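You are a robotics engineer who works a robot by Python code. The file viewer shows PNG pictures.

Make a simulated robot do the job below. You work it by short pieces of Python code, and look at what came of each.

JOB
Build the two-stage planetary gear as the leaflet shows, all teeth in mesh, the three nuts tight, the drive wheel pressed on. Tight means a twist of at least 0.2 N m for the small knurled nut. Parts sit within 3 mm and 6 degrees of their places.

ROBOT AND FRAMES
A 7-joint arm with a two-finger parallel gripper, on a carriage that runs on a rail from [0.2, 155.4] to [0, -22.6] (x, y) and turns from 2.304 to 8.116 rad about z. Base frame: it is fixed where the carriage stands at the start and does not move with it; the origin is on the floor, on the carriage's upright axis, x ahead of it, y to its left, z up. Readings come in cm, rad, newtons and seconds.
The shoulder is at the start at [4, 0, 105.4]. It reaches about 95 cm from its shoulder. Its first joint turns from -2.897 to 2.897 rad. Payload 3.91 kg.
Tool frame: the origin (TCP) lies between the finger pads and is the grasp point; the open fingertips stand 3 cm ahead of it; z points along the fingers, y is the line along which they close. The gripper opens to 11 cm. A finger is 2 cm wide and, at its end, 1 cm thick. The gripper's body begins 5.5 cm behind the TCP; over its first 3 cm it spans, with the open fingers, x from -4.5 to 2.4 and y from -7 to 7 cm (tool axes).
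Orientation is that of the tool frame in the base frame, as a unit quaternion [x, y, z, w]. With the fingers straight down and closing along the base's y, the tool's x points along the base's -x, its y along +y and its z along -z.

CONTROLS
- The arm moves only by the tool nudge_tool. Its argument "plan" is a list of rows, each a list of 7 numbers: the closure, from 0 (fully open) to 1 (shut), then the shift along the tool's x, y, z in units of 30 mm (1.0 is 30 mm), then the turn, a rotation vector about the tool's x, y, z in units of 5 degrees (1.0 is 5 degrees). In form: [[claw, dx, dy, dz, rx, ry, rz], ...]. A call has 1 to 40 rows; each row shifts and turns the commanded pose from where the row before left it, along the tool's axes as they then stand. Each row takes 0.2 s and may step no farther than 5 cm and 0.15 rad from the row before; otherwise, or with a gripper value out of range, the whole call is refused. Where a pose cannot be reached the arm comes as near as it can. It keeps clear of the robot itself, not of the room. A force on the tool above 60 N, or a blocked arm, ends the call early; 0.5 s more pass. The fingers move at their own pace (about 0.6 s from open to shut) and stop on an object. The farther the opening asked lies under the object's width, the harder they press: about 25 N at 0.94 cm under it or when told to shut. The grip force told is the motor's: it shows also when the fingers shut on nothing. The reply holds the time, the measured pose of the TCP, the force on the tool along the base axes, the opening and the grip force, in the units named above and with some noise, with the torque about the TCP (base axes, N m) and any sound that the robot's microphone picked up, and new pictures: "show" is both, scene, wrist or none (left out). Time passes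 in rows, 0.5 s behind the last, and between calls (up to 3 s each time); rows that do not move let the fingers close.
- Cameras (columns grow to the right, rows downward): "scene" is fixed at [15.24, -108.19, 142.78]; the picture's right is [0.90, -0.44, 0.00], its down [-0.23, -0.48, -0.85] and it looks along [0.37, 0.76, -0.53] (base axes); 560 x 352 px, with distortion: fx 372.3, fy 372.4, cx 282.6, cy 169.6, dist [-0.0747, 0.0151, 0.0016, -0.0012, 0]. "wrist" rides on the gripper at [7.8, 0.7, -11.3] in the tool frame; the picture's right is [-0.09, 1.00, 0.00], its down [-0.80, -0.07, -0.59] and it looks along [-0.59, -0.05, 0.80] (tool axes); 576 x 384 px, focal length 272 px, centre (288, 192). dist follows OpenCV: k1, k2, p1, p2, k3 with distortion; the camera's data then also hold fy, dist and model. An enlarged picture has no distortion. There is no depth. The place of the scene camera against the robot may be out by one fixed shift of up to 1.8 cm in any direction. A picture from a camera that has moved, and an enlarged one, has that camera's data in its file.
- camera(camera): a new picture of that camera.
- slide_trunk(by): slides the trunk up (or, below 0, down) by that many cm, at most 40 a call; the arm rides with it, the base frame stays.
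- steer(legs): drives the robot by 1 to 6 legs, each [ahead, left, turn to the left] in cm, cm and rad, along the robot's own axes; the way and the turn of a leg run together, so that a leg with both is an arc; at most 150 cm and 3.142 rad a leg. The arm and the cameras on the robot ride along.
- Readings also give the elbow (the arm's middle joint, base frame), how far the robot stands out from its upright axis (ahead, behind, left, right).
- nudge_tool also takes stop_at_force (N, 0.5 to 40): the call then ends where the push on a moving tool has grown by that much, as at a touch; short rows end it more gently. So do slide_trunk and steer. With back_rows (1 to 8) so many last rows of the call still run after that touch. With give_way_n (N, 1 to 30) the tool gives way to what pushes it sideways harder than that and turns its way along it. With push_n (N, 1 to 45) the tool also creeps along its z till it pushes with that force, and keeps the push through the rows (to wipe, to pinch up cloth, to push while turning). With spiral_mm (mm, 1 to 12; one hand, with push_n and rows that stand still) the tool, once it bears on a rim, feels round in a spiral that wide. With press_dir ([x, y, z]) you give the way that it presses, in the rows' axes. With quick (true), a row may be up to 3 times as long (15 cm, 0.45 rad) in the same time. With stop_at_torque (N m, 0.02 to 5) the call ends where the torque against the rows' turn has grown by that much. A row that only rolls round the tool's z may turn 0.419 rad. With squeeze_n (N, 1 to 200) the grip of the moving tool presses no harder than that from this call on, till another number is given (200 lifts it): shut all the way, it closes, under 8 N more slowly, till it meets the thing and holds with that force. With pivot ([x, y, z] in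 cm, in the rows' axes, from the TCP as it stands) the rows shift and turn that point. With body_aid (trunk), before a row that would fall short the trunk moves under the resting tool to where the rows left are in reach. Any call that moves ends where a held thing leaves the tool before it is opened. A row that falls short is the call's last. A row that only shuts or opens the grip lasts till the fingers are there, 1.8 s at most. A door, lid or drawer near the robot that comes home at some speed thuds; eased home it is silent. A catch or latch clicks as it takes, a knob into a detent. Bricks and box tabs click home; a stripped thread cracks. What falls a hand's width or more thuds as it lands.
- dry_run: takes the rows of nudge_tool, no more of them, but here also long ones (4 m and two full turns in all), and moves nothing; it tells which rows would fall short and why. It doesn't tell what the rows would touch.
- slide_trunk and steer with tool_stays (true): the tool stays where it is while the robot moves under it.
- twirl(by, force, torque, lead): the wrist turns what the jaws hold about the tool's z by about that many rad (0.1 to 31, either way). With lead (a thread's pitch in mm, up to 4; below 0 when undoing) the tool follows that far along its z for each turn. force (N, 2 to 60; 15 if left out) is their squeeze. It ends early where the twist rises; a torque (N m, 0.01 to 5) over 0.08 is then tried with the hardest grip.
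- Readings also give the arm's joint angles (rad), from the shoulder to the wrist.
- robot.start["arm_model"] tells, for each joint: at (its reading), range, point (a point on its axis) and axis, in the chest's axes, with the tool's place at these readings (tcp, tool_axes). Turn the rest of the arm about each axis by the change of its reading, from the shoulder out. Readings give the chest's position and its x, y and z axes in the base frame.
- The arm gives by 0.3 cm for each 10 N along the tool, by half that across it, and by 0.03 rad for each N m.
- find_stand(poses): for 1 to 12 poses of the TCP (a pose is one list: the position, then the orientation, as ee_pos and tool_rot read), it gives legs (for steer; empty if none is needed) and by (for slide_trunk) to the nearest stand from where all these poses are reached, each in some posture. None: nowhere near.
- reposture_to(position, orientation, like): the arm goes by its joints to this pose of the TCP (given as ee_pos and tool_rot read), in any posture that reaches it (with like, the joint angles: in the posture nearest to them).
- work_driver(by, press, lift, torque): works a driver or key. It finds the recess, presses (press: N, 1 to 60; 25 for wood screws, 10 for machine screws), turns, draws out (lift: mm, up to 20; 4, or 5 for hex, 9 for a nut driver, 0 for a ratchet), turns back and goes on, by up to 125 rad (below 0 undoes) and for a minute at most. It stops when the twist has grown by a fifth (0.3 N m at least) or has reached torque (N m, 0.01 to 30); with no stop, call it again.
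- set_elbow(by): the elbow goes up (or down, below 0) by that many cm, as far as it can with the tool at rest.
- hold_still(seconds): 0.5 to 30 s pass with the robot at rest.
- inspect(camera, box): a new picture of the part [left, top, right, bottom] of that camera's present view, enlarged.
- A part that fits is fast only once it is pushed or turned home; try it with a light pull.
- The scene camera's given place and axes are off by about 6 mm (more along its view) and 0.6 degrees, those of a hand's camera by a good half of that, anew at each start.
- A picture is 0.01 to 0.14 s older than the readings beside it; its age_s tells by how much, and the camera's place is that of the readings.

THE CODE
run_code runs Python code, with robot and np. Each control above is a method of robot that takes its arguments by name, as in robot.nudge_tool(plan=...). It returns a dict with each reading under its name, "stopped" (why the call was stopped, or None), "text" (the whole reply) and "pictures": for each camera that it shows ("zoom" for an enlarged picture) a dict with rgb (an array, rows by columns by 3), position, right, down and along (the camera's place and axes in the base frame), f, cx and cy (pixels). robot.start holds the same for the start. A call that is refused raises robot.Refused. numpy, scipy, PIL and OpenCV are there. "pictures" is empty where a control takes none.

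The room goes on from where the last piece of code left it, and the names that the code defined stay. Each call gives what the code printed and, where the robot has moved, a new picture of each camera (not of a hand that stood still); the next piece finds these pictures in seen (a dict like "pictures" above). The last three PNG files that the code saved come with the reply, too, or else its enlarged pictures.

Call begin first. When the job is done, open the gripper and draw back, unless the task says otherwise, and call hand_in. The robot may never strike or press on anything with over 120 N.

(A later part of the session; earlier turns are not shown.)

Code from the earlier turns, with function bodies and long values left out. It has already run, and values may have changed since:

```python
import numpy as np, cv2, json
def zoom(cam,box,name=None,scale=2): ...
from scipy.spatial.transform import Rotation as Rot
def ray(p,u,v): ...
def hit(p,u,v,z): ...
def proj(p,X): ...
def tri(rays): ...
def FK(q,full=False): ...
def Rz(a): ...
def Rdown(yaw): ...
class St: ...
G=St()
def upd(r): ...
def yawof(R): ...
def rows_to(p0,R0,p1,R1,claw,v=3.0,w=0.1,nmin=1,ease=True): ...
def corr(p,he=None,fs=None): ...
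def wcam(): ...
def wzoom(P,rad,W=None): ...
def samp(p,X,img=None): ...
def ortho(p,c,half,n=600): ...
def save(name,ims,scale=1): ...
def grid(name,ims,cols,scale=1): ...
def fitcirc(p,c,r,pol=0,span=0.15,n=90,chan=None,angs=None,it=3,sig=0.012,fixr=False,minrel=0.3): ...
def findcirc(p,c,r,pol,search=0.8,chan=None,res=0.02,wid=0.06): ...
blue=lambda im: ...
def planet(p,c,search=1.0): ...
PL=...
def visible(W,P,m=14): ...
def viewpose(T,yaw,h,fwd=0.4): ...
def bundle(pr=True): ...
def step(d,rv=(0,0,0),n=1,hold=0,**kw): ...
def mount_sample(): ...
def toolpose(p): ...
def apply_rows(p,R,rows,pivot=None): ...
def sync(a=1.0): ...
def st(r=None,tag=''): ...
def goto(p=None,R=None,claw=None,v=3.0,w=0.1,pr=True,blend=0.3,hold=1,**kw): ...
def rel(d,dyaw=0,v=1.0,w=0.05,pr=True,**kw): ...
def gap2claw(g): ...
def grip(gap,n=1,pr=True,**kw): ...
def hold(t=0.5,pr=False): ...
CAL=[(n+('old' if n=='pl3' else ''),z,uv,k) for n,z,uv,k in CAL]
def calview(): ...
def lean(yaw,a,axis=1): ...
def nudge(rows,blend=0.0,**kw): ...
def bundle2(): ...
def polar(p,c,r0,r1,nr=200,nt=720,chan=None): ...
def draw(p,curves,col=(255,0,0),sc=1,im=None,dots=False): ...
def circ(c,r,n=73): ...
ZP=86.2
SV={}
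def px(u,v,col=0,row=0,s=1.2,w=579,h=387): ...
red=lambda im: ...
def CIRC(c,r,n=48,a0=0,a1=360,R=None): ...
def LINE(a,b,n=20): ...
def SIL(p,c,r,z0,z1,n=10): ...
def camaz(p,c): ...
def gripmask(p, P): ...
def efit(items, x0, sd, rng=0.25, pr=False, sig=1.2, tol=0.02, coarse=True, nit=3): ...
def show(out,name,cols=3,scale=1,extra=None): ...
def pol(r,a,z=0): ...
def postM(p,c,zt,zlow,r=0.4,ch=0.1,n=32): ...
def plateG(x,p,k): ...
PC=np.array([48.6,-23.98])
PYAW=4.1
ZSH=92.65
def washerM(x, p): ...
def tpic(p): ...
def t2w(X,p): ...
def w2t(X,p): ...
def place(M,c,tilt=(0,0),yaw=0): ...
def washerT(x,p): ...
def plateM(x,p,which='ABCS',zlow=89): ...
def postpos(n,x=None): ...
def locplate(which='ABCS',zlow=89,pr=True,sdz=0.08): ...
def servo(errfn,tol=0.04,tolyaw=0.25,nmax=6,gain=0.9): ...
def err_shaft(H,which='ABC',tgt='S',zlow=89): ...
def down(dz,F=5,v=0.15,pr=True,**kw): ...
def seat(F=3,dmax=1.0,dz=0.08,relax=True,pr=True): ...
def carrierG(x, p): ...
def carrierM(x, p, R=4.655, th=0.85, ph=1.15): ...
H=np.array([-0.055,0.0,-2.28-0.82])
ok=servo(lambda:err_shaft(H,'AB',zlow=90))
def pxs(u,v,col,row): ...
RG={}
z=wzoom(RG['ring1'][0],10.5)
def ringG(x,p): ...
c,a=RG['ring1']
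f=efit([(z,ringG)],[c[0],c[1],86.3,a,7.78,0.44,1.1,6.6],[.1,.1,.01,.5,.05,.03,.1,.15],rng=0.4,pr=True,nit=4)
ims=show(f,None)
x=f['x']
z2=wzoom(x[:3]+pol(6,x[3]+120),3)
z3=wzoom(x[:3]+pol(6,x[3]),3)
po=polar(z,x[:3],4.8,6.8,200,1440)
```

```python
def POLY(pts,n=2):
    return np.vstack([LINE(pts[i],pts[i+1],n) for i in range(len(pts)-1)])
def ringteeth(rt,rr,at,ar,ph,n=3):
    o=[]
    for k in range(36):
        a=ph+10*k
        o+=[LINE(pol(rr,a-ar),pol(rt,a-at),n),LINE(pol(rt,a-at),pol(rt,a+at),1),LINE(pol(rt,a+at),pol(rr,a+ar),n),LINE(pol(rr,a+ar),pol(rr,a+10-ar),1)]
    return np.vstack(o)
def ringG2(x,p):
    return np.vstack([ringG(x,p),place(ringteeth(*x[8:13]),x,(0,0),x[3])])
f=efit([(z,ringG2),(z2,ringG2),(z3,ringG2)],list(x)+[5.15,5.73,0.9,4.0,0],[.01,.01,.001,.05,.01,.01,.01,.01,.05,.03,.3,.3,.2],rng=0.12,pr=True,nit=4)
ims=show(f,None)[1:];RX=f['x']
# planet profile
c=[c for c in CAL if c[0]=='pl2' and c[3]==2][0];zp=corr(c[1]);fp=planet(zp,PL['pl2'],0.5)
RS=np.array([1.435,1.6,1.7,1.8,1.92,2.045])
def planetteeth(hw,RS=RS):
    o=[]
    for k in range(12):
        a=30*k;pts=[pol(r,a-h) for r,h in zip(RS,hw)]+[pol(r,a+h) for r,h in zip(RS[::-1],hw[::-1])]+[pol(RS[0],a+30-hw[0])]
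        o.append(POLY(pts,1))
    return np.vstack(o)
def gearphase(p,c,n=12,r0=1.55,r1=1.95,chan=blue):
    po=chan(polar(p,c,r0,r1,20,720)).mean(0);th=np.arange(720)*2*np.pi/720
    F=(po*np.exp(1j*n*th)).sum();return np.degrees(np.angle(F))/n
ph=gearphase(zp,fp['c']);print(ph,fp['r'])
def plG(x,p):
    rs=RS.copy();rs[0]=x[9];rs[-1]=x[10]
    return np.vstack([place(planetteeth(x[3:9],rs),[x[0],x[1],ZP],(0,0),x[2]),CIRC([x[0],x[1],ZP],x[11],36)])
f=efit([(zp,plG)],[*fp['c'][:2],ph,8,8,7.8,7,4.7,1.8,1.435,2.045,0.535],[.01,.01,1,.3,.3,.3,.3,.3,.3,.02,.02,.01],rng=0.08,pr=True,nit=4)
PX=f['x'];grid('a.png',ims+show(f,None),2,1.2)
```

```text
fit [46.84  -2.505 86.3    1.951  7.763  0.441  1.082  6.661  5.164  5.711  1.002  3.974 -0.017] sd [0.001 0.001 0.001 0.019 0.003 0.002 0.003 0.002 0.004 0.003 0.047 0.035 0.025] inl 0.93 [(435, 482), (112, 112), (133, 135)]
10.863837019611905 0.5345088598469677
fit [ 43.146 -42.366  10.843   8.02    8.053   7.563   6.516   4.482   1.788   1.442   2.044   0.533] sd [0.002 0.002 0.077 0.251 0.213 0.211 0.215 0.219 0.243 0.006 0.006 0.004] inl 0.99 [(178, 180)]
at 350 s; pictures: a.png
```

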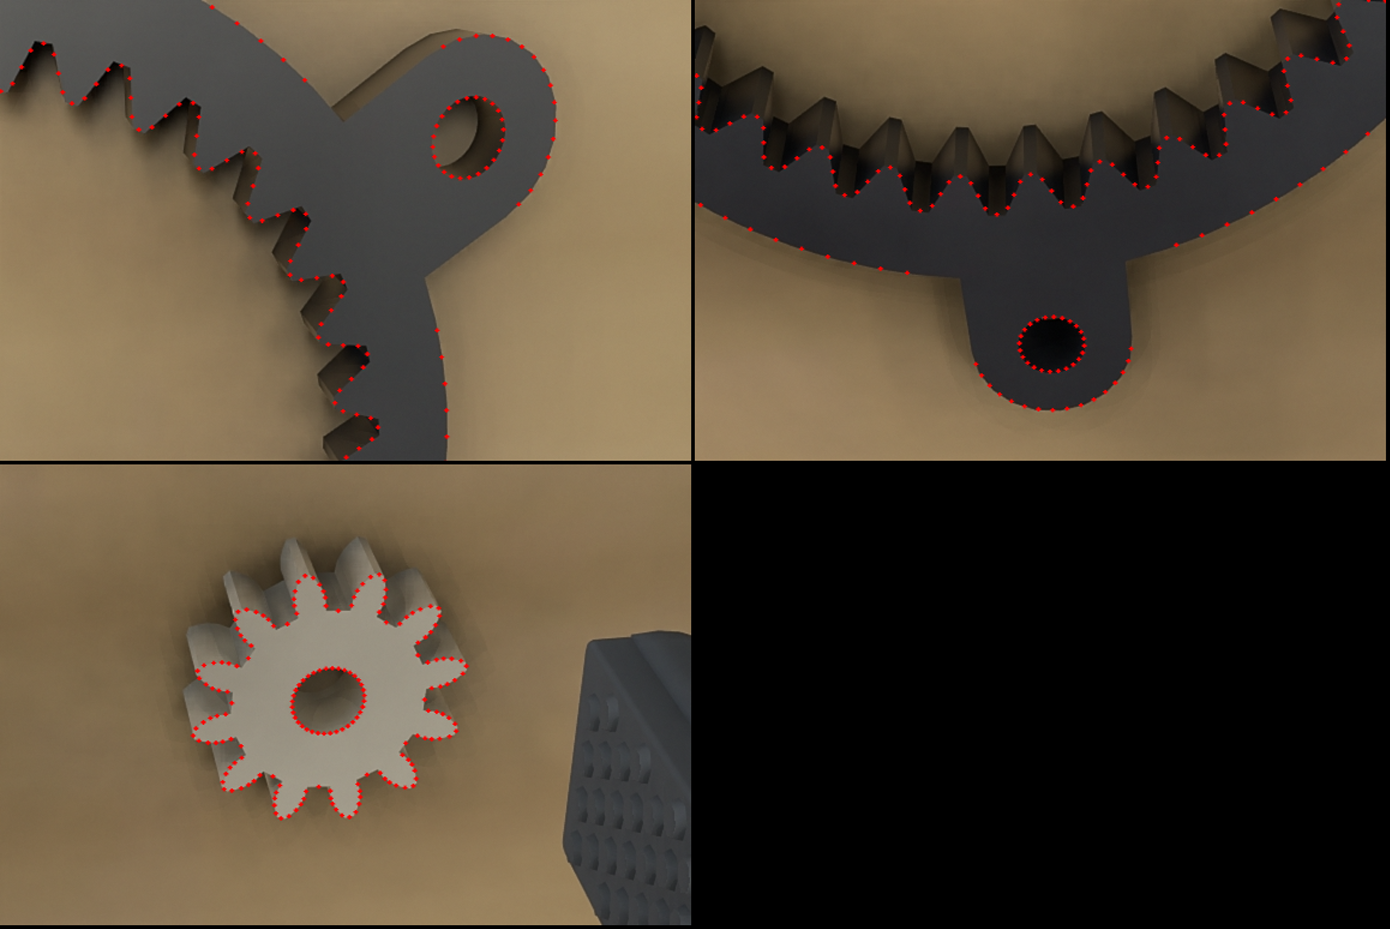

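```python
RP=7.775
PLM=np.vstack([planetteeth(PX[3:9],np.r_[1.442,RS[1:5],2.044]),CIRC([0,0,0],0.533,36)])
RINGM=np.vstack([ringG([0,0,0,0,RP,0.441,1.082,6.665],None),ringteeth(5.17,5.718,1.0,3.97,0,2)])
def w2p(X,px_): # world -> plate frame (origin at the shaft, z as nominal)
    X=np.array(X,float);return Rz(-px_[3])@(X-[px_[0],px_[1],px_[2]])
def p2w(X,px_): return Rz(px_[3])@np.array(X,float)+[px_[0],px_[1],px_[2]]
goto([48,-12,101],0,pr=False)
CV=[]
for yaw in (64,4,-56,-116,-176):
    goto(np.r_[PC+pol(0.5,yaw)[:2],98.5],yaw,pr=False);hold();W=wcam();pf=locplate('ABCS',90,pr=False)
    zs=[wzoom(p2w(pol(3.6,60+120*i,88.5),pf['x']),1.6) for i in range(3)];zc_=wzoom([*PC,88],5.5)
    CV.append((pf['x'],zs,zc_));print(pf['x'],pf['inl'])
def pinsG(x,p,px_,i):
    q=p2w(np.r_[x[0],x[1],0]+pol(x[4],x[3]+120*i,x[2]),px_)
    return np.vstack([CIRC(q+[0,0,x[5]],x[6],32),SIL(p,q,x[7],q[2]+0.05,q[2]+0.95,8),CIRC(q,x[7],12,camaz(p,q)-75,camaz(p,q)+75)])
def rimG(x,p,px_):
    q=p2w(x[:3],px_);a=camaz(p,q);return np.vstack([CIRC(q,x[8],48,a+90,a+270),CIRC(q,0.73,12,a-90,a+90)])
items=[]
for px_,zs,zc_ in CV:
    items+=[(zs[i],lambda x,p,px_=px_,i=i:pinsG(x,p,px_,i)) for i in range(3)]+[(zc_,lambda x,p,px_=px_:rimG(x,p,px_))]
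f=efit(items,[0,0,87.88,60.1,3.6,1.15,0.39,0.5,4.65],[.03,.03,.07,.3,.02,.07,.02,.01,.03],rng=0.15,pr=True,nit=4);CX=f['x']
grid('a.png',show(f,None)[:8],4,0.65)
```

```text
[ 48.762 -23.876   0.073   4.184] 0.8431372549019608
[ 48.595 -24.124  -0.011   4.086] 0.9117647058823529
[ 48.475 -24.002   0.017   4.194] 0.7696078431372549
[ 48.465 -23.931   0.089   4.267] 0.9068627450980392
[ 48.587 -23.913   0.087   4.115] 0.8627450980392157
fit [ 0.036 -0.011 87.831 60.037  3.587  1.252  0.4    0.497  4.657] sd [0.001 0.001 0.008 0.021 0.001 0.009 0.001 0.001 0.004] inl 0.91 [(50, 60), (57, 60), (57, 60), (58, 60), (53, 60), (55, 60), (47, 60), (58, 60), (59, 60), (59, 60), (51, 60), (56, 60), (60, 60), (51, 60), (54, 60), (60, 60), (54, 60), (44, 60), (58, 60), (54, 60)]
at 370 s; pictures: scene, wrist, a.png
```

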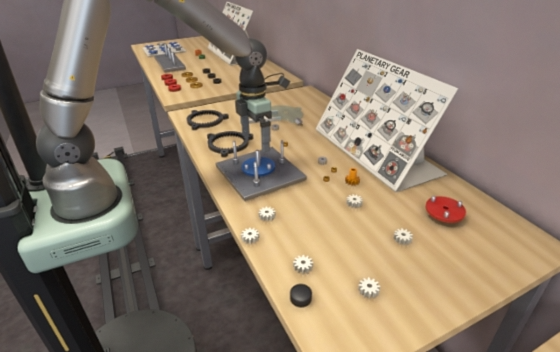

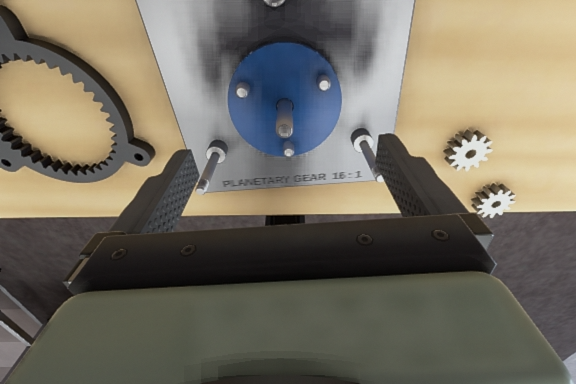

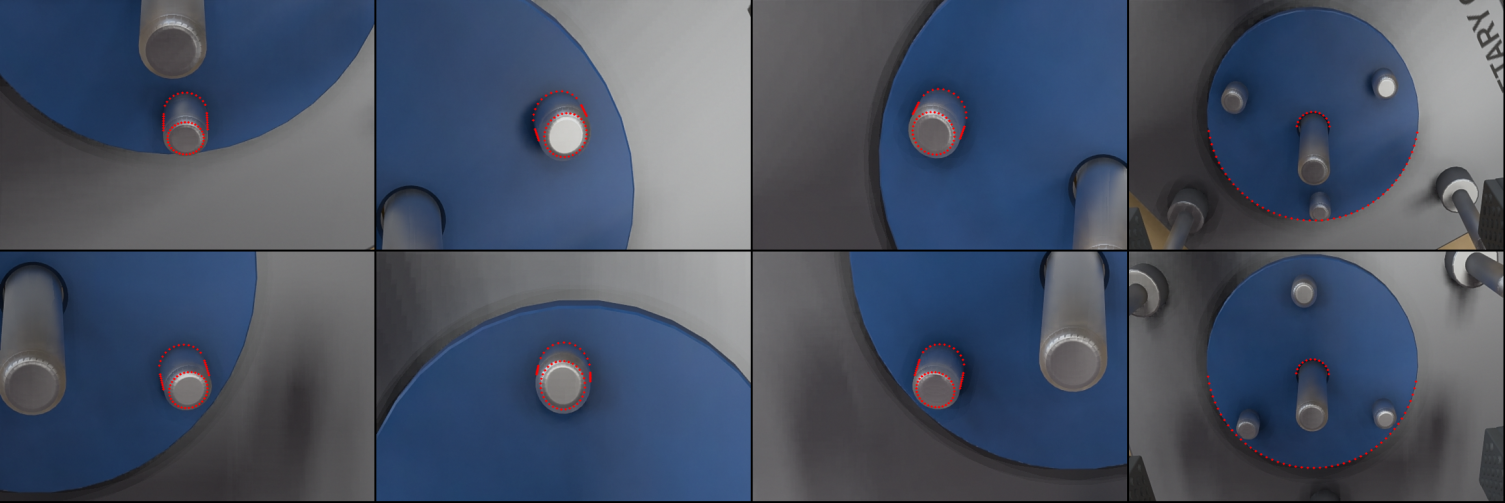

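```python
RP=7.8;ZPOST=93.48;ZSH=92.6
RINGM=np.vstack([ringG([0,0,0,0,RP,0.443,1.087,6.693],None),ringteeth(5.19,5.738,1.0,3.97,0,2)])
CAR1=np.array([0.036,-0.011,87.79,60.04])
def wrap(a,m): return (a+m/2)%m-m/2
def planetM(x,p): return place(PLM,x,x[4:6] if len(x)>4 else (0,0),x[3])
def fitplanet(P,search=1.0,sdz=0.1,pr=True,z=None,tool=False):
    z=z or wzoom(P,2.8);q=tpic(z) if tool else z
    if tool: P=w2t(P,z)
    c=findcirc(q,P,0.53,1,search,blue,wid=0.15);ph=gearphase(q,c)
    if tool: return efit([(q,planetM)],[*c,ph,0,0],[.05,.05,sdz,2,.5,1],rng=0.15,pr=pr)
    return efit([(q,planetM)],[*c,ph],[.05,.05,sdz,2],rng=0.15,pr=pr)
def pick_planet(P,yaw0=0,zh=99):
    goto([None,None,max(G.cp[2],zh)],pr=False);goto([P[0],P[1],zh],yaw0,claw=gap2claw(5.6),pr=False)
    goto([None,None,94],pr=False);hold();wcam();f=fitplanet(P)
    if f['inl']<0.7: print('planet not found');return None
    x=f['x'];yaw=yaw0+wrap(x[3]-15-yaw0,30)
    goto([x[0],x[1],90.0],yaw,v=1.5,pr=False);hold();wcam();f=fitplanet(np.r_[x[:2],ZP],0.5)
    tp,tR=toolpose(G.W);e=f['x'][:2]-tp[:2];ey=wrap(f['x'][3]-15-yawof(tR),30);print('off',e,ey)
    if f['inl']<0.7 or np.linalg.norm(e)>0.5: print('planet not found');return None
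    r=goto([G.cp[0]+e[0],G.cp[1]+e[1],88.1],Rz(ey)@G.cR,v=0.4,blend=0,stop_at_force=5,pr=False)
    if r['stopped']: st(r);return None
    grip(2.8,pr=False);hold(0.5,True);rel([0,0,3],pr=False);hold();wcam()
    f=fitplanet(t2w([0,0,-1.9],G.W),0.4,tool=True);return f
f=pick_planet(PL['pl2'],0)
if f: HP=f['x'];show(f,'a.png',1,1.5)
```

```text
fit [ 43.111 -42.485  86.227  10.786] sd [0.014 0.003 0.034 0.077] inl 0.97 [(175, 180)]
fit [ 43.119 -42.354  86.142  10.729] sd [0.015 0.003 0.029 0.082] inl 0.96 [(173, 180)]
off [-0.044  0.157] -0.38375842892882694
 t 383.9 p [42.99, -42.33, 88.05] yaw -4.24 z [ 0.004  0.004 -1.   ] F [0.05, -0.01, -0.33] M [0.04, -0.05, -0.01] gap 3.87 25.7  
fit [ -0.018  -0.003  -1.913 -14.851   0.05    0.266] sd [0.02  0.004 0.034 0.12  0.285 0.311] inl 0.96 [(172, 180)]
at 386 s; pictures: scene, wrist, a.png
```

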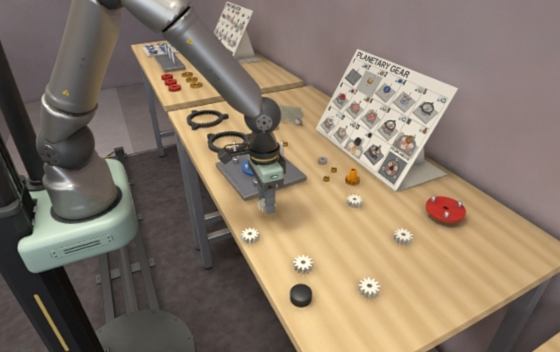

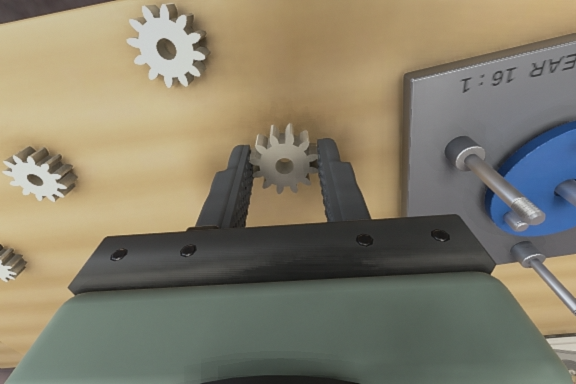

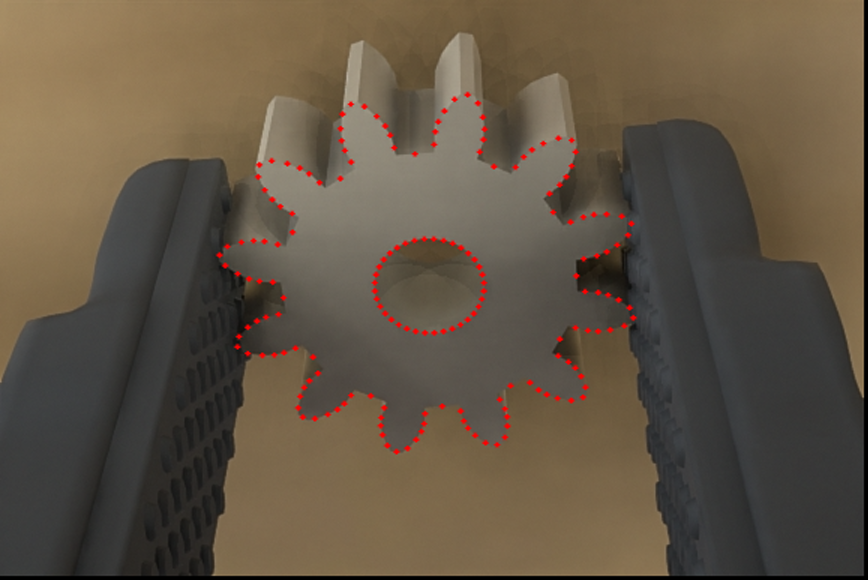

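```python
def phase_want(P): return 15-2*np.degrees(np.arctan2(P[1],P[0]))
def err_planet(HP,pin,zlow):
    f=locplate('ABCS',zlow,pr=False);G.pf=f;px_=f['x']
    if f['inl']<0.45: print('poor plate fit',f['inl'],f['per'])
    h=t2w([HP[0],HP[1],HP[2]-1.2],G.W);T=p2w(pin,px_);tp,tR=toolpose(G.W)
    ey=wrap(phase_want(pin)+px_[3]-(HP[3]+yawof(tR)),30)
    print('  gap z %.2f'%(h[2]-T[2]),'plate',px_,f['per'],end='')
    return T[:2]-h[:2],ey
def put_planet(HP,CAR,i,yaw,zlow=90):
    pin=np.r_[CAR[:2],0]+pol(3.6,CAR[3]+120*i,CAR[2]+1.25);T=p2w(pin,[*PC,0,PYAW])
    yaw=yaw+wrap(phase_want(pin)+PYAW-HP[3]-yaw,30)
    goto([None,None,99.5],pr=False);goto([T[0],T[1],99],yaw,pr=False)
    goto([None,None,T[2]+0.35-(HP[2]-1.2)],v=1.5,pr=False);hold();wcam()
    f=fitplanet(t2w(HP[:3],G.W),0.3,tool=True);HP=f['x']
    if f['inl']<0.7: print('lost?');return False
    if not servo(lambda:err_planet(HP,pin,zlow)): return False
    down(1.3,5,0.1)
    return HP,pin
res=put_planet(HP,CAR1,0,64)
ims=show(G.pf,None);wcam();ims.append(wzoom(G.p-[0,0,2],3));grid('a.png',ims,3,0.9)
```

```text
fit [-0.012 -0.005 -1.92  15.118 -0.051  0.208] sd [0.019 0.003 0.032 0.113 0.274 0.298] inl 0.97 [(175, 180)]
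  gap z 0.42 plate [ 48.574 -23.953   0.003   4.181] [(61, 68), (63, 68), (58, 68)]  err [-0.069  0.071] yaw 0.33
  gap z 0.32 plate [ 48.548 -23.896   0.057   4.206] [(65, 68), (63, 68), (56, 68)]  err [-0.027 -0.057] yaw -0.14
  gap z 0.31 plate [ 48.662 -23.975  -0.05    4.085] [(64, 68), (61, 68), (54, 68)]  err [0.02  0.032] yaw -0.16
down: z 91.19 (aim 91.22) xy [ 50.08 -20.73] F [-0.12, 0.24, -0.49] M [-0.04, 0.01, 0.01] gap 3.87
at 399 s; pictures: scene, wrist, a.png
```

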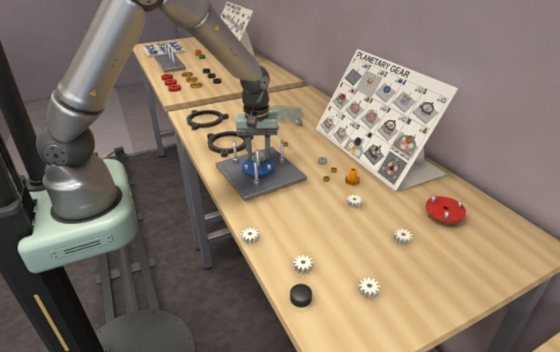

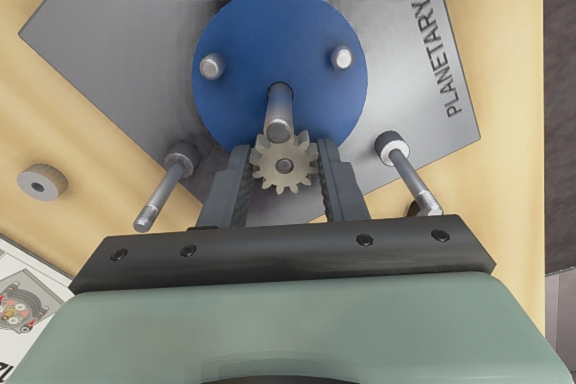

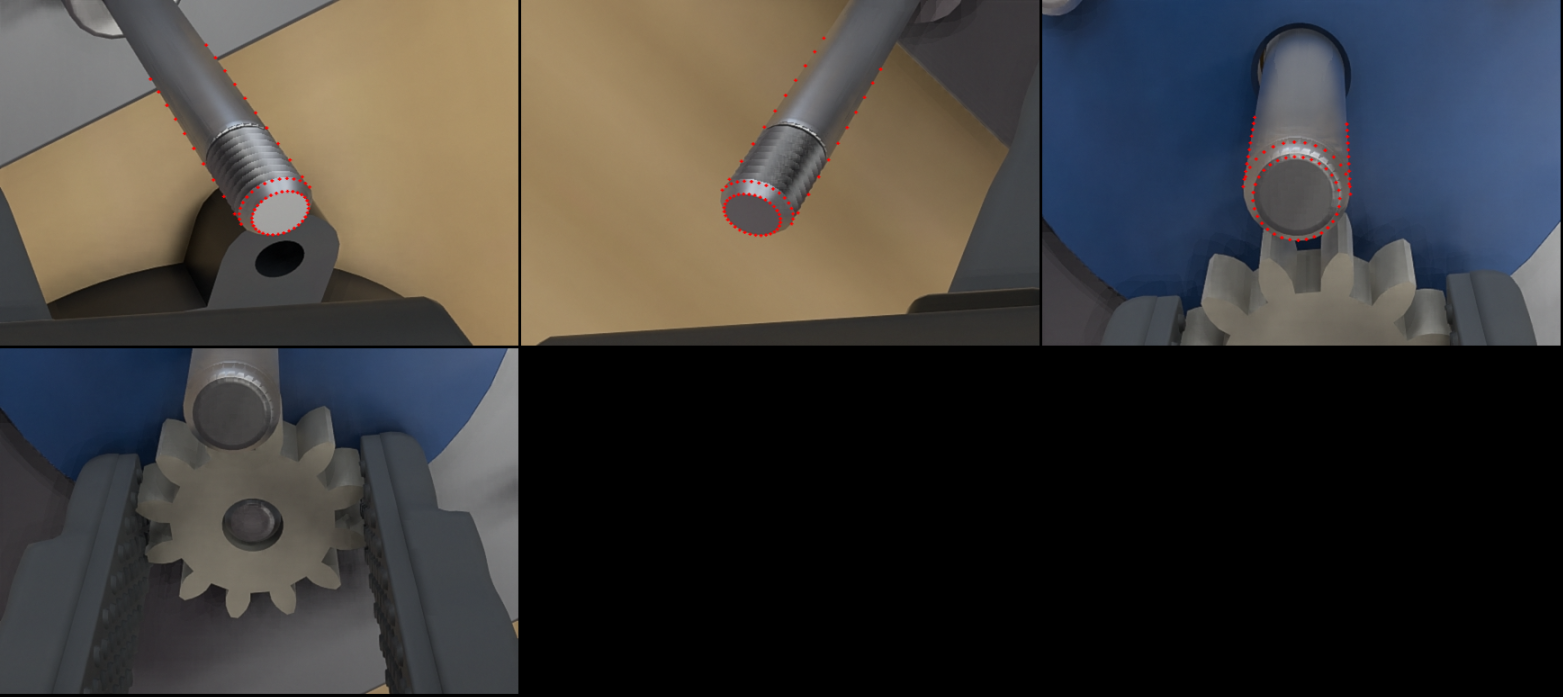

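```python
def pintopM(x,p,px_,i,zt):
    q=p2w(np.r_[x[0],x[1],0]+pol(3.6,x[2]+120*i,zt+1.25),px_);return CIRC(q,0.4,32)
def stage(CAR,which,zlow=90,pr=True,name=None):
    # carrier and planets in the plate frame, from the present view
    hold();wcam();pf=locplate('ABCS',zlow,pr=False);px_=pf['x'];out={};ims=[]
    zs=[wzoom(p2w(np.r_[CAR[:2],0]+pol(3.6,CAR[3]+120*i,CAR[2]+1.2),px_),2.6) for i in range(3)]
    fc=efit([(zs[i],lambda x,p,i=i:pintopM(x,p,px_,i,CAR[2])) for i in range(3)],[CAR[0],CAR[1],CAR[3]],[.03,.03,1.0],rng=0.25)
    C2=np.array([fc['x'][0],fc['x'][1],CAR[2],fc['x'][2]])
    if pr: print('plate',px_,'%.2f'%pf['inl'],'carrier',C2,fc['per'])
    for i in which:
        P=p2w(np.r_[C2[:2],0]+pol(3.6,C2[3]+120*i,CAR[2]+1.2),px_);ph=gearphase(zs[i],P)
        f=efit([(zs[i],planetM)],[*P,ph],[.03,.03,0.03,2],rng=0.12);Q=w2p(f['x'][:3],px_);ph=f['x'][3]-px_[3]
        pin=np.r_[C2[:2],0]+pol(3.6,C2[3]+120*i)
        out[i]=(Q,ph);ims+=show(f,None)
        if pr: print(' planet',i,Q,'r %.3f ang %.2f'%(np.hypot(*Q[:2]),np.degrees(np.arctan2(Q[1],Q[0]))),'phase err %.2f'%wrap(ph-phase_want(Q),30),'(by pin %.2f)'%wrap(ph-phase_want(pin),30),'inl %.2f'%f['inl'])
    if name and ims: grid(name,ims,3,0.9)
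    return C2,out
def release_planet():
    if not seat(1.5,0.6,0.07): print('no contact');return False
    grip(4.7,pr=False);hold(0.5);rel([0,0,1.5],v=0.5,pr=False);goto([None,None,98.5],v=2,blend=0,pr=False);return True
if release_planet():
    goto([PC[0],PC[1],98.5],4,claw=gap2claw(9),pr=False)
    CAR1,o=stage(CAR1,[0],name='a.png')
```

```text
seat [(91.13, [0.2, -0.06, 0.51]), (91.12, [0.24, 0.25, 2.75])]
plate [ 48.604 -24.062  -0.013   4.115] 0.92 carrier [ 0.074 -0.031 87.79  59.564] [(24, 32), (24, 32), (22, 32)]
 planet 0 [ 1.856  3.062 89.011] r 3.580 ang 58.78 phase err -1.07 (by pin -2.01) inl 0.98
at 409 s; pictures: scene, wrist, a.png
```

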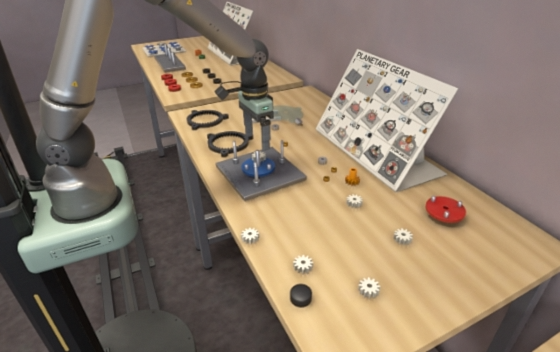

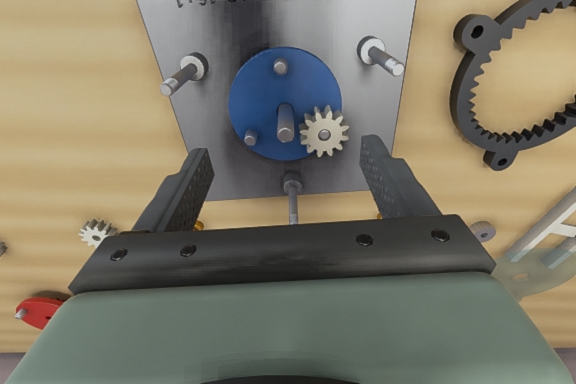

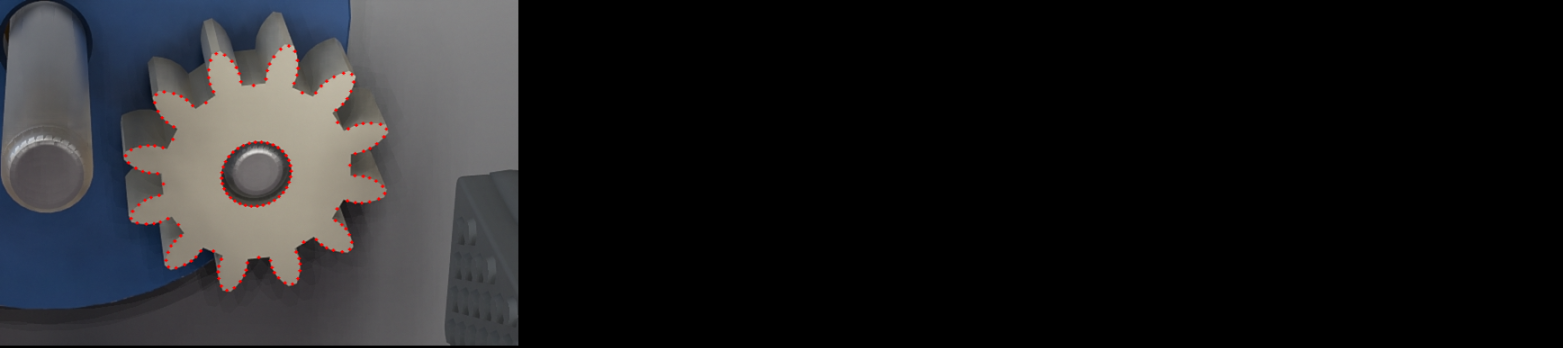

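```python
f=pick_planet(PL['pl1'],-90)
if f:
    HP=f['x'];goto([None,None,99.5],pr=False);goto([42,-35,99.5],-130,pr=False)
    res=put_planet(HP,CAR1,1,-176)
    if res:
        seat(0.8,0.5,0.07)
        CAR1,o=stage(CAR1,[0,1],name='a.png')
```

```text
fit [ 36.444 -47.839  86.179   9.67 ] sd [0.003 0.014 0.033 0.074] inl 1.00 [(180, 180)]
fit [ 36.456 -47.819  86.186   9.627] sd [0.004 0.015 0.028 0.078] inl 0.99 [(179, 180)]
off [0.043 0.074] -0.2229807316232666
 t 419.8 p [36.48, -47.81, 88.17] yaw -95.68 z [-0.    -0.003 -1.   ] F [0.32, -0.04, -0.02] M [-0.01, 0.0, -0.02] gap 3.88 25.7  
fit [  0.012  -0.002  -1.991 -14.738  -0.038   0.256] sd [0.02  0.004 0.034 0.122 0.285 0.318] inl 0.98 [(176, 180)]
fit [ 0.028 -0.004 -2.021 15.279 -0.007  0.015] sd [0.019 0.003 0.033 0.116 0.276 0.299] inl 0.94 [(170, 180)]
  gap z 0.30 plate [ 48.562 -23.981  -0.04    4.216] [(64, 68), (59, 68), (50, 68)]  err [-0.119  0.021] yaw 0.23
  gap z 0.19 plate [ 48.554 -23.867   0.078   4.169] [(67, 68), (58, 68), (54, 68)]  err [-0.034 -0.023] yaw 0.24
  gap z 0.19 plate [ 48.632 -23.957   0.073   4.194] [(63, 68), (63, 68), (51, 68)]  err [-0.029 -0.026] yaw -0.21
down: z 91.31 (aim 91.27) xy [ 44.89 -24.26] F [-0.37, 0.17, 0.02] M [-0.01, -0.03, -0.02] gap 3.88 
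seat [(91.2, [-0.18, 0.09, 0.79]), (91.19, [-0.76, 0.41, 2.74])]
plate [ 48.514 -23.969   0.016   4.123] 0.88 carrier [ 0.028 -0.027 87.79  59.159] [(21, 32), (25, 32), (29, 32)]
 planet 0 [ 1.836  3.068 89.06 ] r 3.575 ang 59.10 phase err -1.35 (by pin -2.44) inl 0.94
 planet 1 [-3.603  0.02  89.043] r 3.603 ang 179.69 phase err -0.49 (by pin -0.68) inl 0.96
at 440 s; pictures: scene, wrist, a.png
```

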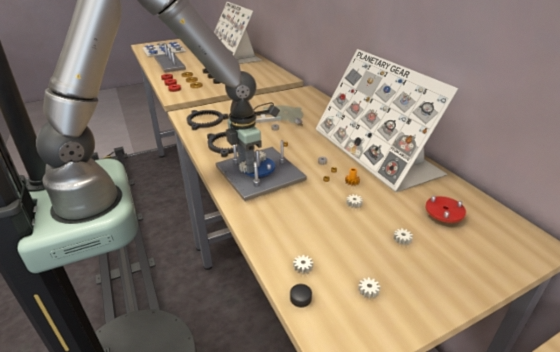

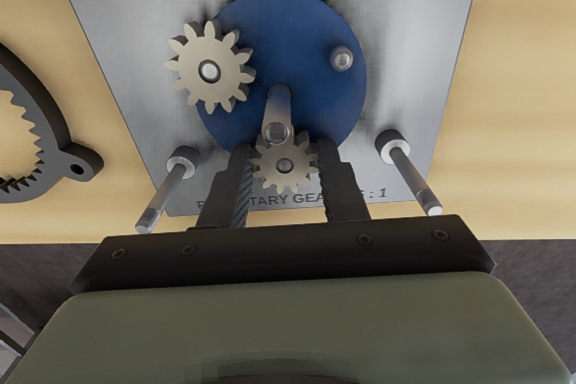

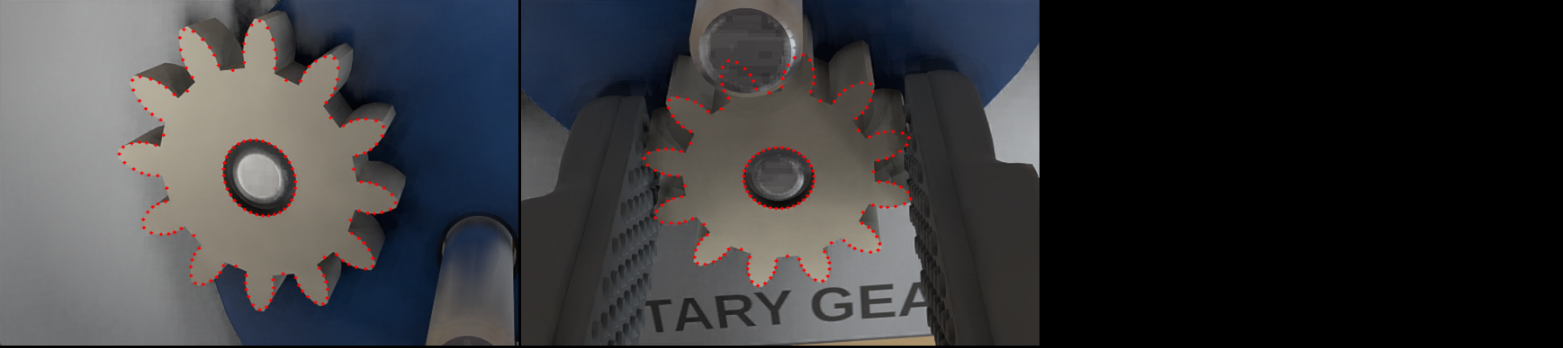

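```python
rel([0,0,0],-0.6,pr=False)
CAR1,o=stage(CAR1,[0,1])
def let_go(gap=4.7):
    grip(gap,pr=False);hold(0.5);rel([0,0,1.5],v=0.5,pr=False);goto([None,None,98.5],v=2,blend=0,pr=False)
let_go()
CAR1,o=stage(CAR1,[0,1])
goto([44,-40,100],-90,pr=False)
f=pick_planet(PL['pl3'],0)
if f:
    HP=f['x']
    res=put_planet(HP,CAR1,2,-56)
    if res:
        seat(0.8,0.5,0.07)
        CAR1,o=stage(CAR1,[0,1,2],name='a.png')
```

```text
plate [ 48.668 -24.027  -0.011   3.928] 0.88 carrier [-0.009 -0.02  87.79  59.29 ] [(20, 32), (29, 32), (28, 32)]
 planet 0 [ 1.79   3.076 89.058] r 3.559 ang 59.81 phase err 0.21 (by pin -0.89) inl 0.98
 planet 1 [-3.635  0.018 89.037] r 3.635 ang 179.71 phase err -0.74 (by pin -0.95) inl 0.93
plate [ 48.537 -23.935   0.01    4.063] 0.92 carrier [ 0.03  -0.027 87.79  59.111] [(28, 32), (29, 32), (27, 32)]
 planet 0 [ 1.852  3.062 89.031] r 3.579 ang 58.84 phase err -2.00 (by pin -2.73) inl 0.98
 planet 1 [-3.58   0.03  89.033] r 3.580 ang 179.51 phase err -1.38 (by pin -1.33) inl 0.99
fit [ 43.016 -60.666  86.194   0.986] sd [0.014 0.003 0.033 0.075] inl 0.99 [(179, 180)]
fit [ 42.966 -60.669  86.302   1.044] sd [0.015 0.006 0.029 0.079] inl 0.98 [(177, 180)]
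off [-0.01 -0.13] -0.14123116063937324
 t 460.4 p [43.09, -60.73, 88.06] yaw -14.25 z [ 0.003 -0.004 -1.   ] F [-0.23, -0.53, 0.08] M [0.0, -0.02, 0.0] gap 3.85 25.4  
fit [  0.003  -0.003  -1.949 -14.802   0.155   0.397] sd [0.019 0.003 0.033 0.116 0.277 0.3  ] inl 0.97 [(175, 180)]
fit [  0.011  -0.004  -1.957 -14.798   0.157   0.234] sd [0.019 0.003 0.032 0.109 0.266 0.282] inl 0.97 [(175, 180)]
  gap z 0.37 plate [ 48.674 -23.984   0.097   4.132] [(63, 68), (63, 68), (52, 68)]  err [ 0.043 -0.019] yaw 0.10
  gap z 0.37 plate [ 48.674 -23.982   0.09    4.127] [(68, 68), (65, 68), (53, 68)]  err [ 0.044 -0.017] yaw 0.10
  gap z 0.37 plate [ 48.584 -24.062  -0.002   4.184] [(66, 68), (62, 68), (52, 68)]  err [-0.007 -0.001] yaw -0.39
  gap z 0.36 plate [ 48.629 -23.865  -0.033   4.09 ] [(61, 68), (60, 68), (51, 68)]  err [-0.005 -0.001] yaw 0.12
down: z 91.32 (aim 91.25) xy [ 50.51 -26.99] F [-0.46, -0.02, -0.04] M [0.01, -0.02, 0.01] gap 3.85 
seat [(91.2, [-0.1, -0.27, -0.08]), (91.27, [-0.41, 0.19, -0.37]), (91.22, [0.09, 0.08, 1.46])]
plate [ 48.542 -23.931   0.087   4.249] 0.91 carrier [ 0.033 -0.03  87.79  59.042] [(21, 32), (26, 32), (28, 32)]
 planet 0 [ 1.909  3.009 89.076] r 3.563 ang 57.61 phase err -4.57 (by pin -3.12) inl 0.99
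 planet 1 [-3.548 -0.016 89.069] r 3.548 ang -179.74 phase err 0.04 (by pin -1.43) inl 0.99
 planet 2 [ 1.792 -3.221 89.052] r 3.686 ang -60.90 phase err -0.71 (by pin -0.37) inl 0.92
at 480 s; pictures: scene, wrist, a.png
```

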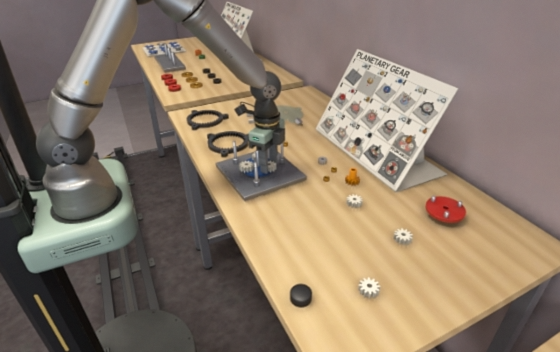

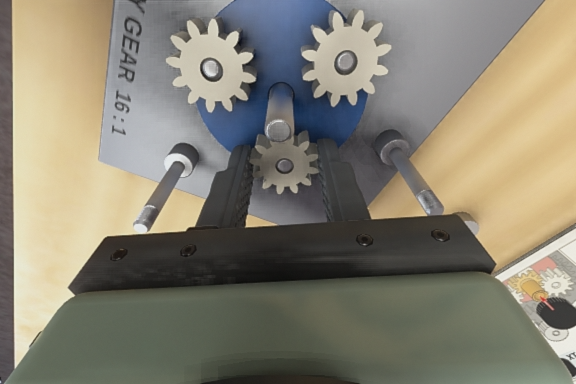

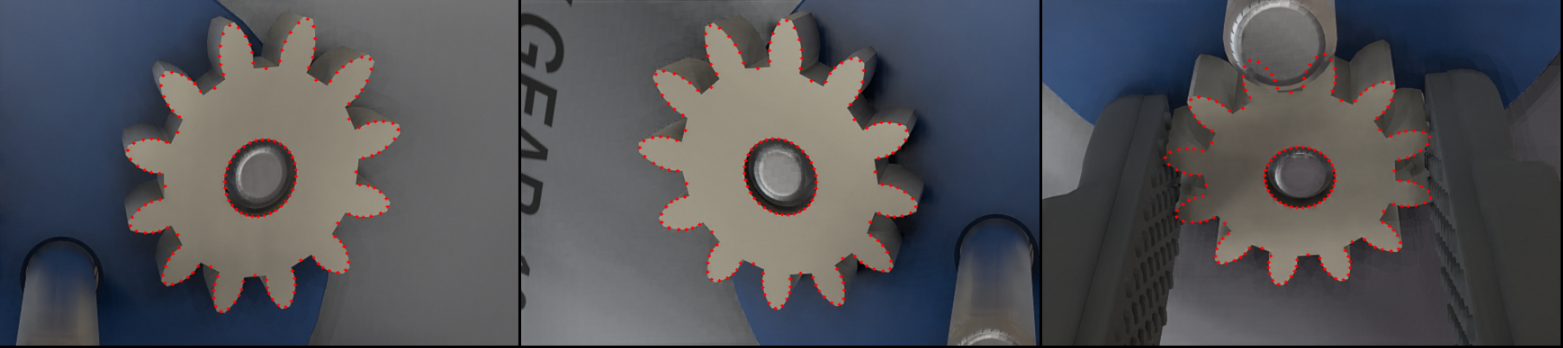

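```python
let_go()
def PR(px6): return Rot.from_rotvec(np.radians([px6[4],px6[5],0])).as_matrix()@Rz(px6[3])
ZREF=np.array([0,0,91.0])
def toW(M,px6):
    R=PR(px6);M=M.copy();M[:,:3]=(M[:,:3]-ZREF)@R.T+ZREF+np.array(px6[:3]);M[:,3:6]=M[:,3:6]@R.T;return M
def camP(p,px6):
    R=PR(px6);return dict(position=R.T@(p['position']-ZREF-np.array(px6[:3]))+ZREF)
def postP(n,p,px6,zlow,zsh=None):
    q=camP(p,px6)
    if n=='S': return postM(q,[0,0],ZSH if zsh is None else zsh,zlow,0.6,0.12)[np.r_[0:32,48:68]]
    return postM(q,pol(RP,120*'CBA'.index(n)),ZPOST,zlow)
def snap(CAR,posts='ABCS',pl=(0,1,2)):
    hold();W=wcam();d={}
    for n in posts:
        P=postpos(n);u=proj(W,P)[0]
        if gripmask(W,P[None])[0] and 0<u[0]<576 and 0<u[1]<384: d[n]=wzoom(P-[0,0,1.2],2.4)
    px_=efit([(d[n],lambda x,p,n=n:plateM(x,p,n,90.5)) for n in d],[PC[0],PC[1],0,PYAW],[.1,.1,.08,.15],rng=0.35)['x']
    for i in pl: d[i]=wzoom(p2w(np.r_[CAR[:2],0]+pol(3.6,CAR[3]+120*i,CAR[2]+1.2),px_),2.6)
    return px_,d
def jointfit(views,CAR,zlow=90,fitz=False,pr=True,zpl=None):
    zpl=CAR[2]+1.2 if zpl is None else zpl
    x0=[CAR[0],CAR[1],CAR[3]];sd=[.04,.04,.8];px_,d=views[0]
    fc=efit([(d[i],lambda x,p,i=i:pintopM(x,p,px_,i,CAR[2])) for i in range(3) if i in d],x0,[.03,.03,1.5],rng=0.25);x0=list(fc['x'])
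    for i in range(3):
        Q=np.r_[x0[:2],0]+pol(3.6,x0[2]+120*i,zpl);ph=0
        if i in d:
            P=p2w(Q,px_);f=efit([(d[i],planetM)],[*P,gearphase(d[i],P)],[.03,.03,0.02,2],rng=0.12);Q=w2p(f['x'][:3],px_);ph=f['x'][3]-px_[3]
        x0+=[Q[0],Q[1],ph];sd+=[.04,.04,.6]
    x0+=[zpl,ZSH,CAR[2]+1.25];sd+=[.06,.06,.06] if fitz else [1e-4]*3
    items=[]
    for k,(px_,d) in enumerate(views):
        x0+=list(px_)+[0,0];sd+=[.05,.05,.05,.15,.12,.12];s6=slice(15+6*k,21+6*k)
        for n in d:
            if isinstance(n,str): items.append((d[n],lambda x,p,n=n,s6=s6:toW(postP(n,p,x[s6],zlow,x[13]),x[s6])))
            else: items.append((d[n],lambda x,p,i=n,s6=s6:toW(np.vstack([place(PLM,[x[3+3*i],x[4+3*i],x[12]],(0,0),x[5+3*i]),CIRC(np.r_[x[:2],0]+pol(3.6,x[2]+120*i,x[14]),0.4,24)]),x[s6])))
    f=efit(items,x0,sd,rng=0.07,coarse=False,nit=3);x=f['x'];E=[]
    for i in range(3):
        Q=x[3+3*i:5+3*i];pin=x[:2]+pol(3.6,x[2]+120*i)[:2];E.append(wrap(x[5+3*i]-phase_want(Q),30))
        if pr: print(' planet',i,Q,'off pin',Q-pin,'err %.2f by pin %.2f, by carrier angle %.2f'%(E[-1],wrap(x[5+3*i]-phase_want(pin),30),wrap(x[5+3*i]-15+2*(x[2]+120*i),30)))
    if pr: print(' carrier',x[:3],'z',x[12:15],'inl %.2f'%f['inl'],'views',x[15:].reshape(-1,6).tolist() if pr>1 else '')
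    f['E']=np.array(E);return f
views=[]
for yaw in (-56,-116,-176,-116,4,64):
    goto(np.r_[PC-pol(0.5,yaw)[:2],97.5],yaw,claw=gap2claw(9),pr=False)
    if yaw!=-116 or len(views)==1: views.append(snap(CAR1))
f=jointfit(views,CAR1,fitz=True);print(f['x'][15:].reshape(-1,6))
for v_ in views: jointfit([v_],np.r_[f['x'][:2],f['x'][14]-1.25,f['x'][2]],zpl=f['x'][12])
```

```text
planet 0 [1.875 3.033] off pin [-0.013 -0.034] err -3.19 by pin -2.98, by carrier angle -1.80
 planet 1 [-3.532  0.031] off pin [ 0.035 -0.015] err -1.54 by pin -2.00, by carrier angle -2.56
 planet 2 [ 1.769 -3.131] off pin [-0.007  0.037] err 0.19 by pin -0.18, by carrier angle -0.80
 carrier [ 0.032 -0.018 58.976] z [89.165 92.591 89.035] inl 0.83 views 
[[ 48.529 -24.017   0.04    4.206  -0.019  -0.005]
 [ 48.492 -23.867   0.05    4.161   0.072  -0.043]
 [ 48.639 -24.005  -0.021   4.169  -0.053   0.009]
 [ 48.626 -24.118   0.055   4.146   0.077  -0.053]
 [ 48.634 -23.975  -0.064   4.149  -0.052   0.091]]
 planet 0 [1.878 3.035] off pin [-0.008 -0.029] err -3.20 by pin -2.93, by carrier angle -1.69
 planet 1 [-3.533  0.029] off pin [ 0.034 -0.012] err -1.42 by pin -1.79, by carrier angle -2.47
 planet 2 [ 1.772 -3.129] off pin [-0.006  0.041] err 0.32 by pin -0.15, by carrier angle -0.71
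 carrier [ 0.032 -0.022 59.012] z [89.165 92.6   89.035] inl 0.88 views 
 planet 0 [1.873 3.031] off pin [-0.014 -0.035] err -3.20 by pin -2.99, by carrier angle -1.88
 planet 1 [-3.535  0.032] off pin [ 0.035 -0.017] err -1.57 by pin -2.09, by carrier angle -2.65
 planet 2 [ 1.766 -3.133] off pin [-0.006  0.036] err 0.07 by pin -0.34, by carrier angle -0.88
 carrier [ 0.03  -0.018 58.944] z [89.165 92.6   89.035] inl 0.96 views 
 planet 0 [1.868 3.034] off pin [-0.006 -0.031] err -3.03 by pin -2.67, by carrier angle -1.73
 planet 1 [-3.546  0.03 ] off pin [ 0.033 -0.009] err -1.53 by pin -1.82, by carrier angle -2.51
 planet 2 [ 1.758 -3.136] off pin [-0.01   0.034] err -0.23 by pin -0.50, by carrier angle -0.74
 carrier [ 0.021 -0.022 59.021] z [89.165 92.6   89.035] inl 0.88 views 
 planet 0 [1.887 3.04 ] off pin [-0.012 -0.048] err -3.39 by pin -2.92, by carrier angle -1.55
 planet 1 [-3.525  0.037] off pin [ 0.024 -0.019] err -1.70 by pin -2.30, by carrier angle -2.31
 planet 2 [ 1.779 -3.125] off pin [-0.022  0.022] err 0.53 by pin 0.80, by carrier angle -0.57
 carrier [ 0.05  -0.001 59.098] z [89.165 92.6   89.035] inl 0.95 views 
 planet 0 [1.897 3.078] off pin [ 0.08  -0.009] err -3.08 by pin -0.74, by carrier angle -0.27
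 planet 1 [-3.53   0.069] off pin [0.066 0.077] err -2.75 by pin -0.27, by carrier angle -1.01
 planet 2 [ 1.788 -3.106] off pin [-0.002  0.042] err 1.07 by pin 0.46, by carrier angle 0.72
 carrier [ 0.004 -0.023 59.755] z [89.165 92.6   89.035] inl 0.87 views
at 505 s; pictures: scene, wrist, 1096_zoom.png, 1097_zoom.png, 1098_zoom.png
```

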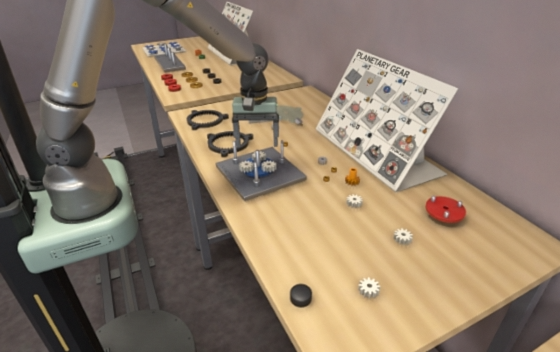

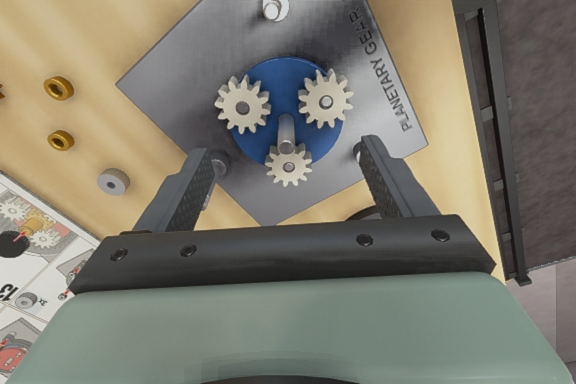

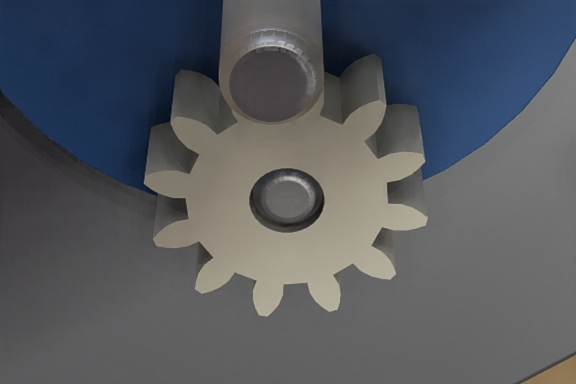

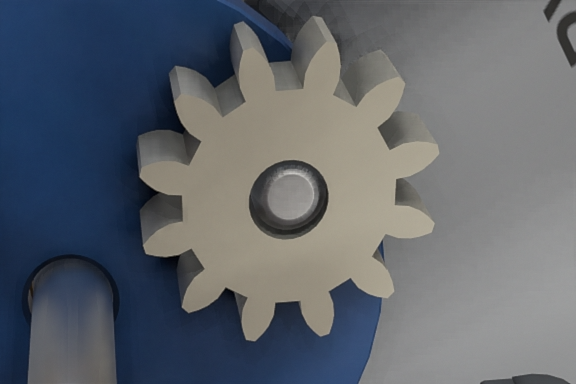

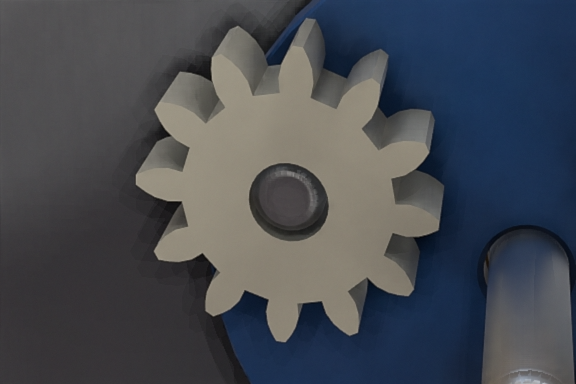

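```python
CAR1=np.array([0.032,-0.018,87.785,58.98]);ZPL1=89.165
def toolinplate(f,k=0):
    px6=f['x'][15+6*k:21+6*k];tp,tR=toolpose(G.W);R=PR(px6)
    return R.T@(tp-ZREF-px6[:3])+ZREF, yawof(R.T@tR)
def look(CAR,zpl,zlow=90,pr=True):
    v_=snap(CAR);f=jointfit([v_],CAR,zlow,zpl=zpl,pr=pr);CAR[:2]=f['x'][:2];CAR[3]=f['x'][2];G.jf=f;return f
def regrip(CAR,zpl,i,yaw,dphase=None,zlow=90):
    Q=np.r_[CAR[:2],0]+pol(3.6,CAR[3]+120*i);T=p2w(Q,[*PC,0,PYAW])
    goto([None,None,98.5],pr=False);goto([T[0],T[1],98],yaw,claw=gap2claw(4.9),pr=False)
    goto([None,None,zpl+3.4],v=1.5,pr=False)
    for k in range(7):
        f=look(CAR,zpl,zlow,pr=False);tq,ty=toolinplate(f);Q=f['x'][3+3*i:5+3*i]
        want=phase_want(Q) if dphase is None else f['x'][5+3*i]+dphase
        e=(Rz(PYAW)@np.r_[Q-tq[:2],0])[:2];ey=wrap(want-15.2-ty,30);et=(Rz(-yaw)@np.r_[e,0])[:2]
        print('  tool-frame err',et,'yaw %.2f'%ey,'z %.2f'%(tq[2]-zpl))
        if k>0 and abs(et[1])<0.03 and abs(et[0])<0.12 and abs(ey)<0.5: break
        dz=(zpl+2.05-tq[2]) if k==0 else 0
        if k==0: rel([e[0],e[1],0],ey,pr=False);rel([0,0,dz],v=0.3,pr=False,stop_at_force=5)
        else: rel([e[0]*0.9,e[1]*0.9,0],ey,pr=False)
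    grip(2.9,pr=False);hold(0.5,True)
    return look(CAR,zpl,zlow)
f=regrip(CAR1,ZPL1,0,64)
```

```text
tool-frame err [-0.035 -0.095] yaw 3.35 z 3.51
  tool-frame err [0.045 0.018] yaw 0.44 z 1.96
 t 513.0 p [50.17, -20.79, 91.14] yaw 67.25 z [ 0.001 -0.004 -1.   ] F [-0.19, 0.0, -0.14] M [0.0, 0.04, 0.01] gap 3.88 25.6  
 planet 0 [1.922 3.072] off pin [-0.003 -0.038] err -3.88 by pin -3.32, by carrier angle -2.28
 planet 1 [-3.516  0.096] off pin [ 0.025 -0.014] err -3.93 by pin -4.36, by carrier angle -3.28
 planet 2 [ 1.773 -3.101] off pin [-0.018  0.023] err 0.45 by pin 0.60, by carrier angle -1.53
 carrier [ 0.058  0.032 58.765] z [89.165 92.6   89.035] inl 0.95 views
at 514 s; pictures: scene, wrist, 1126_zoom.png, 1127_zoom.png, 1128_zoom.png
```

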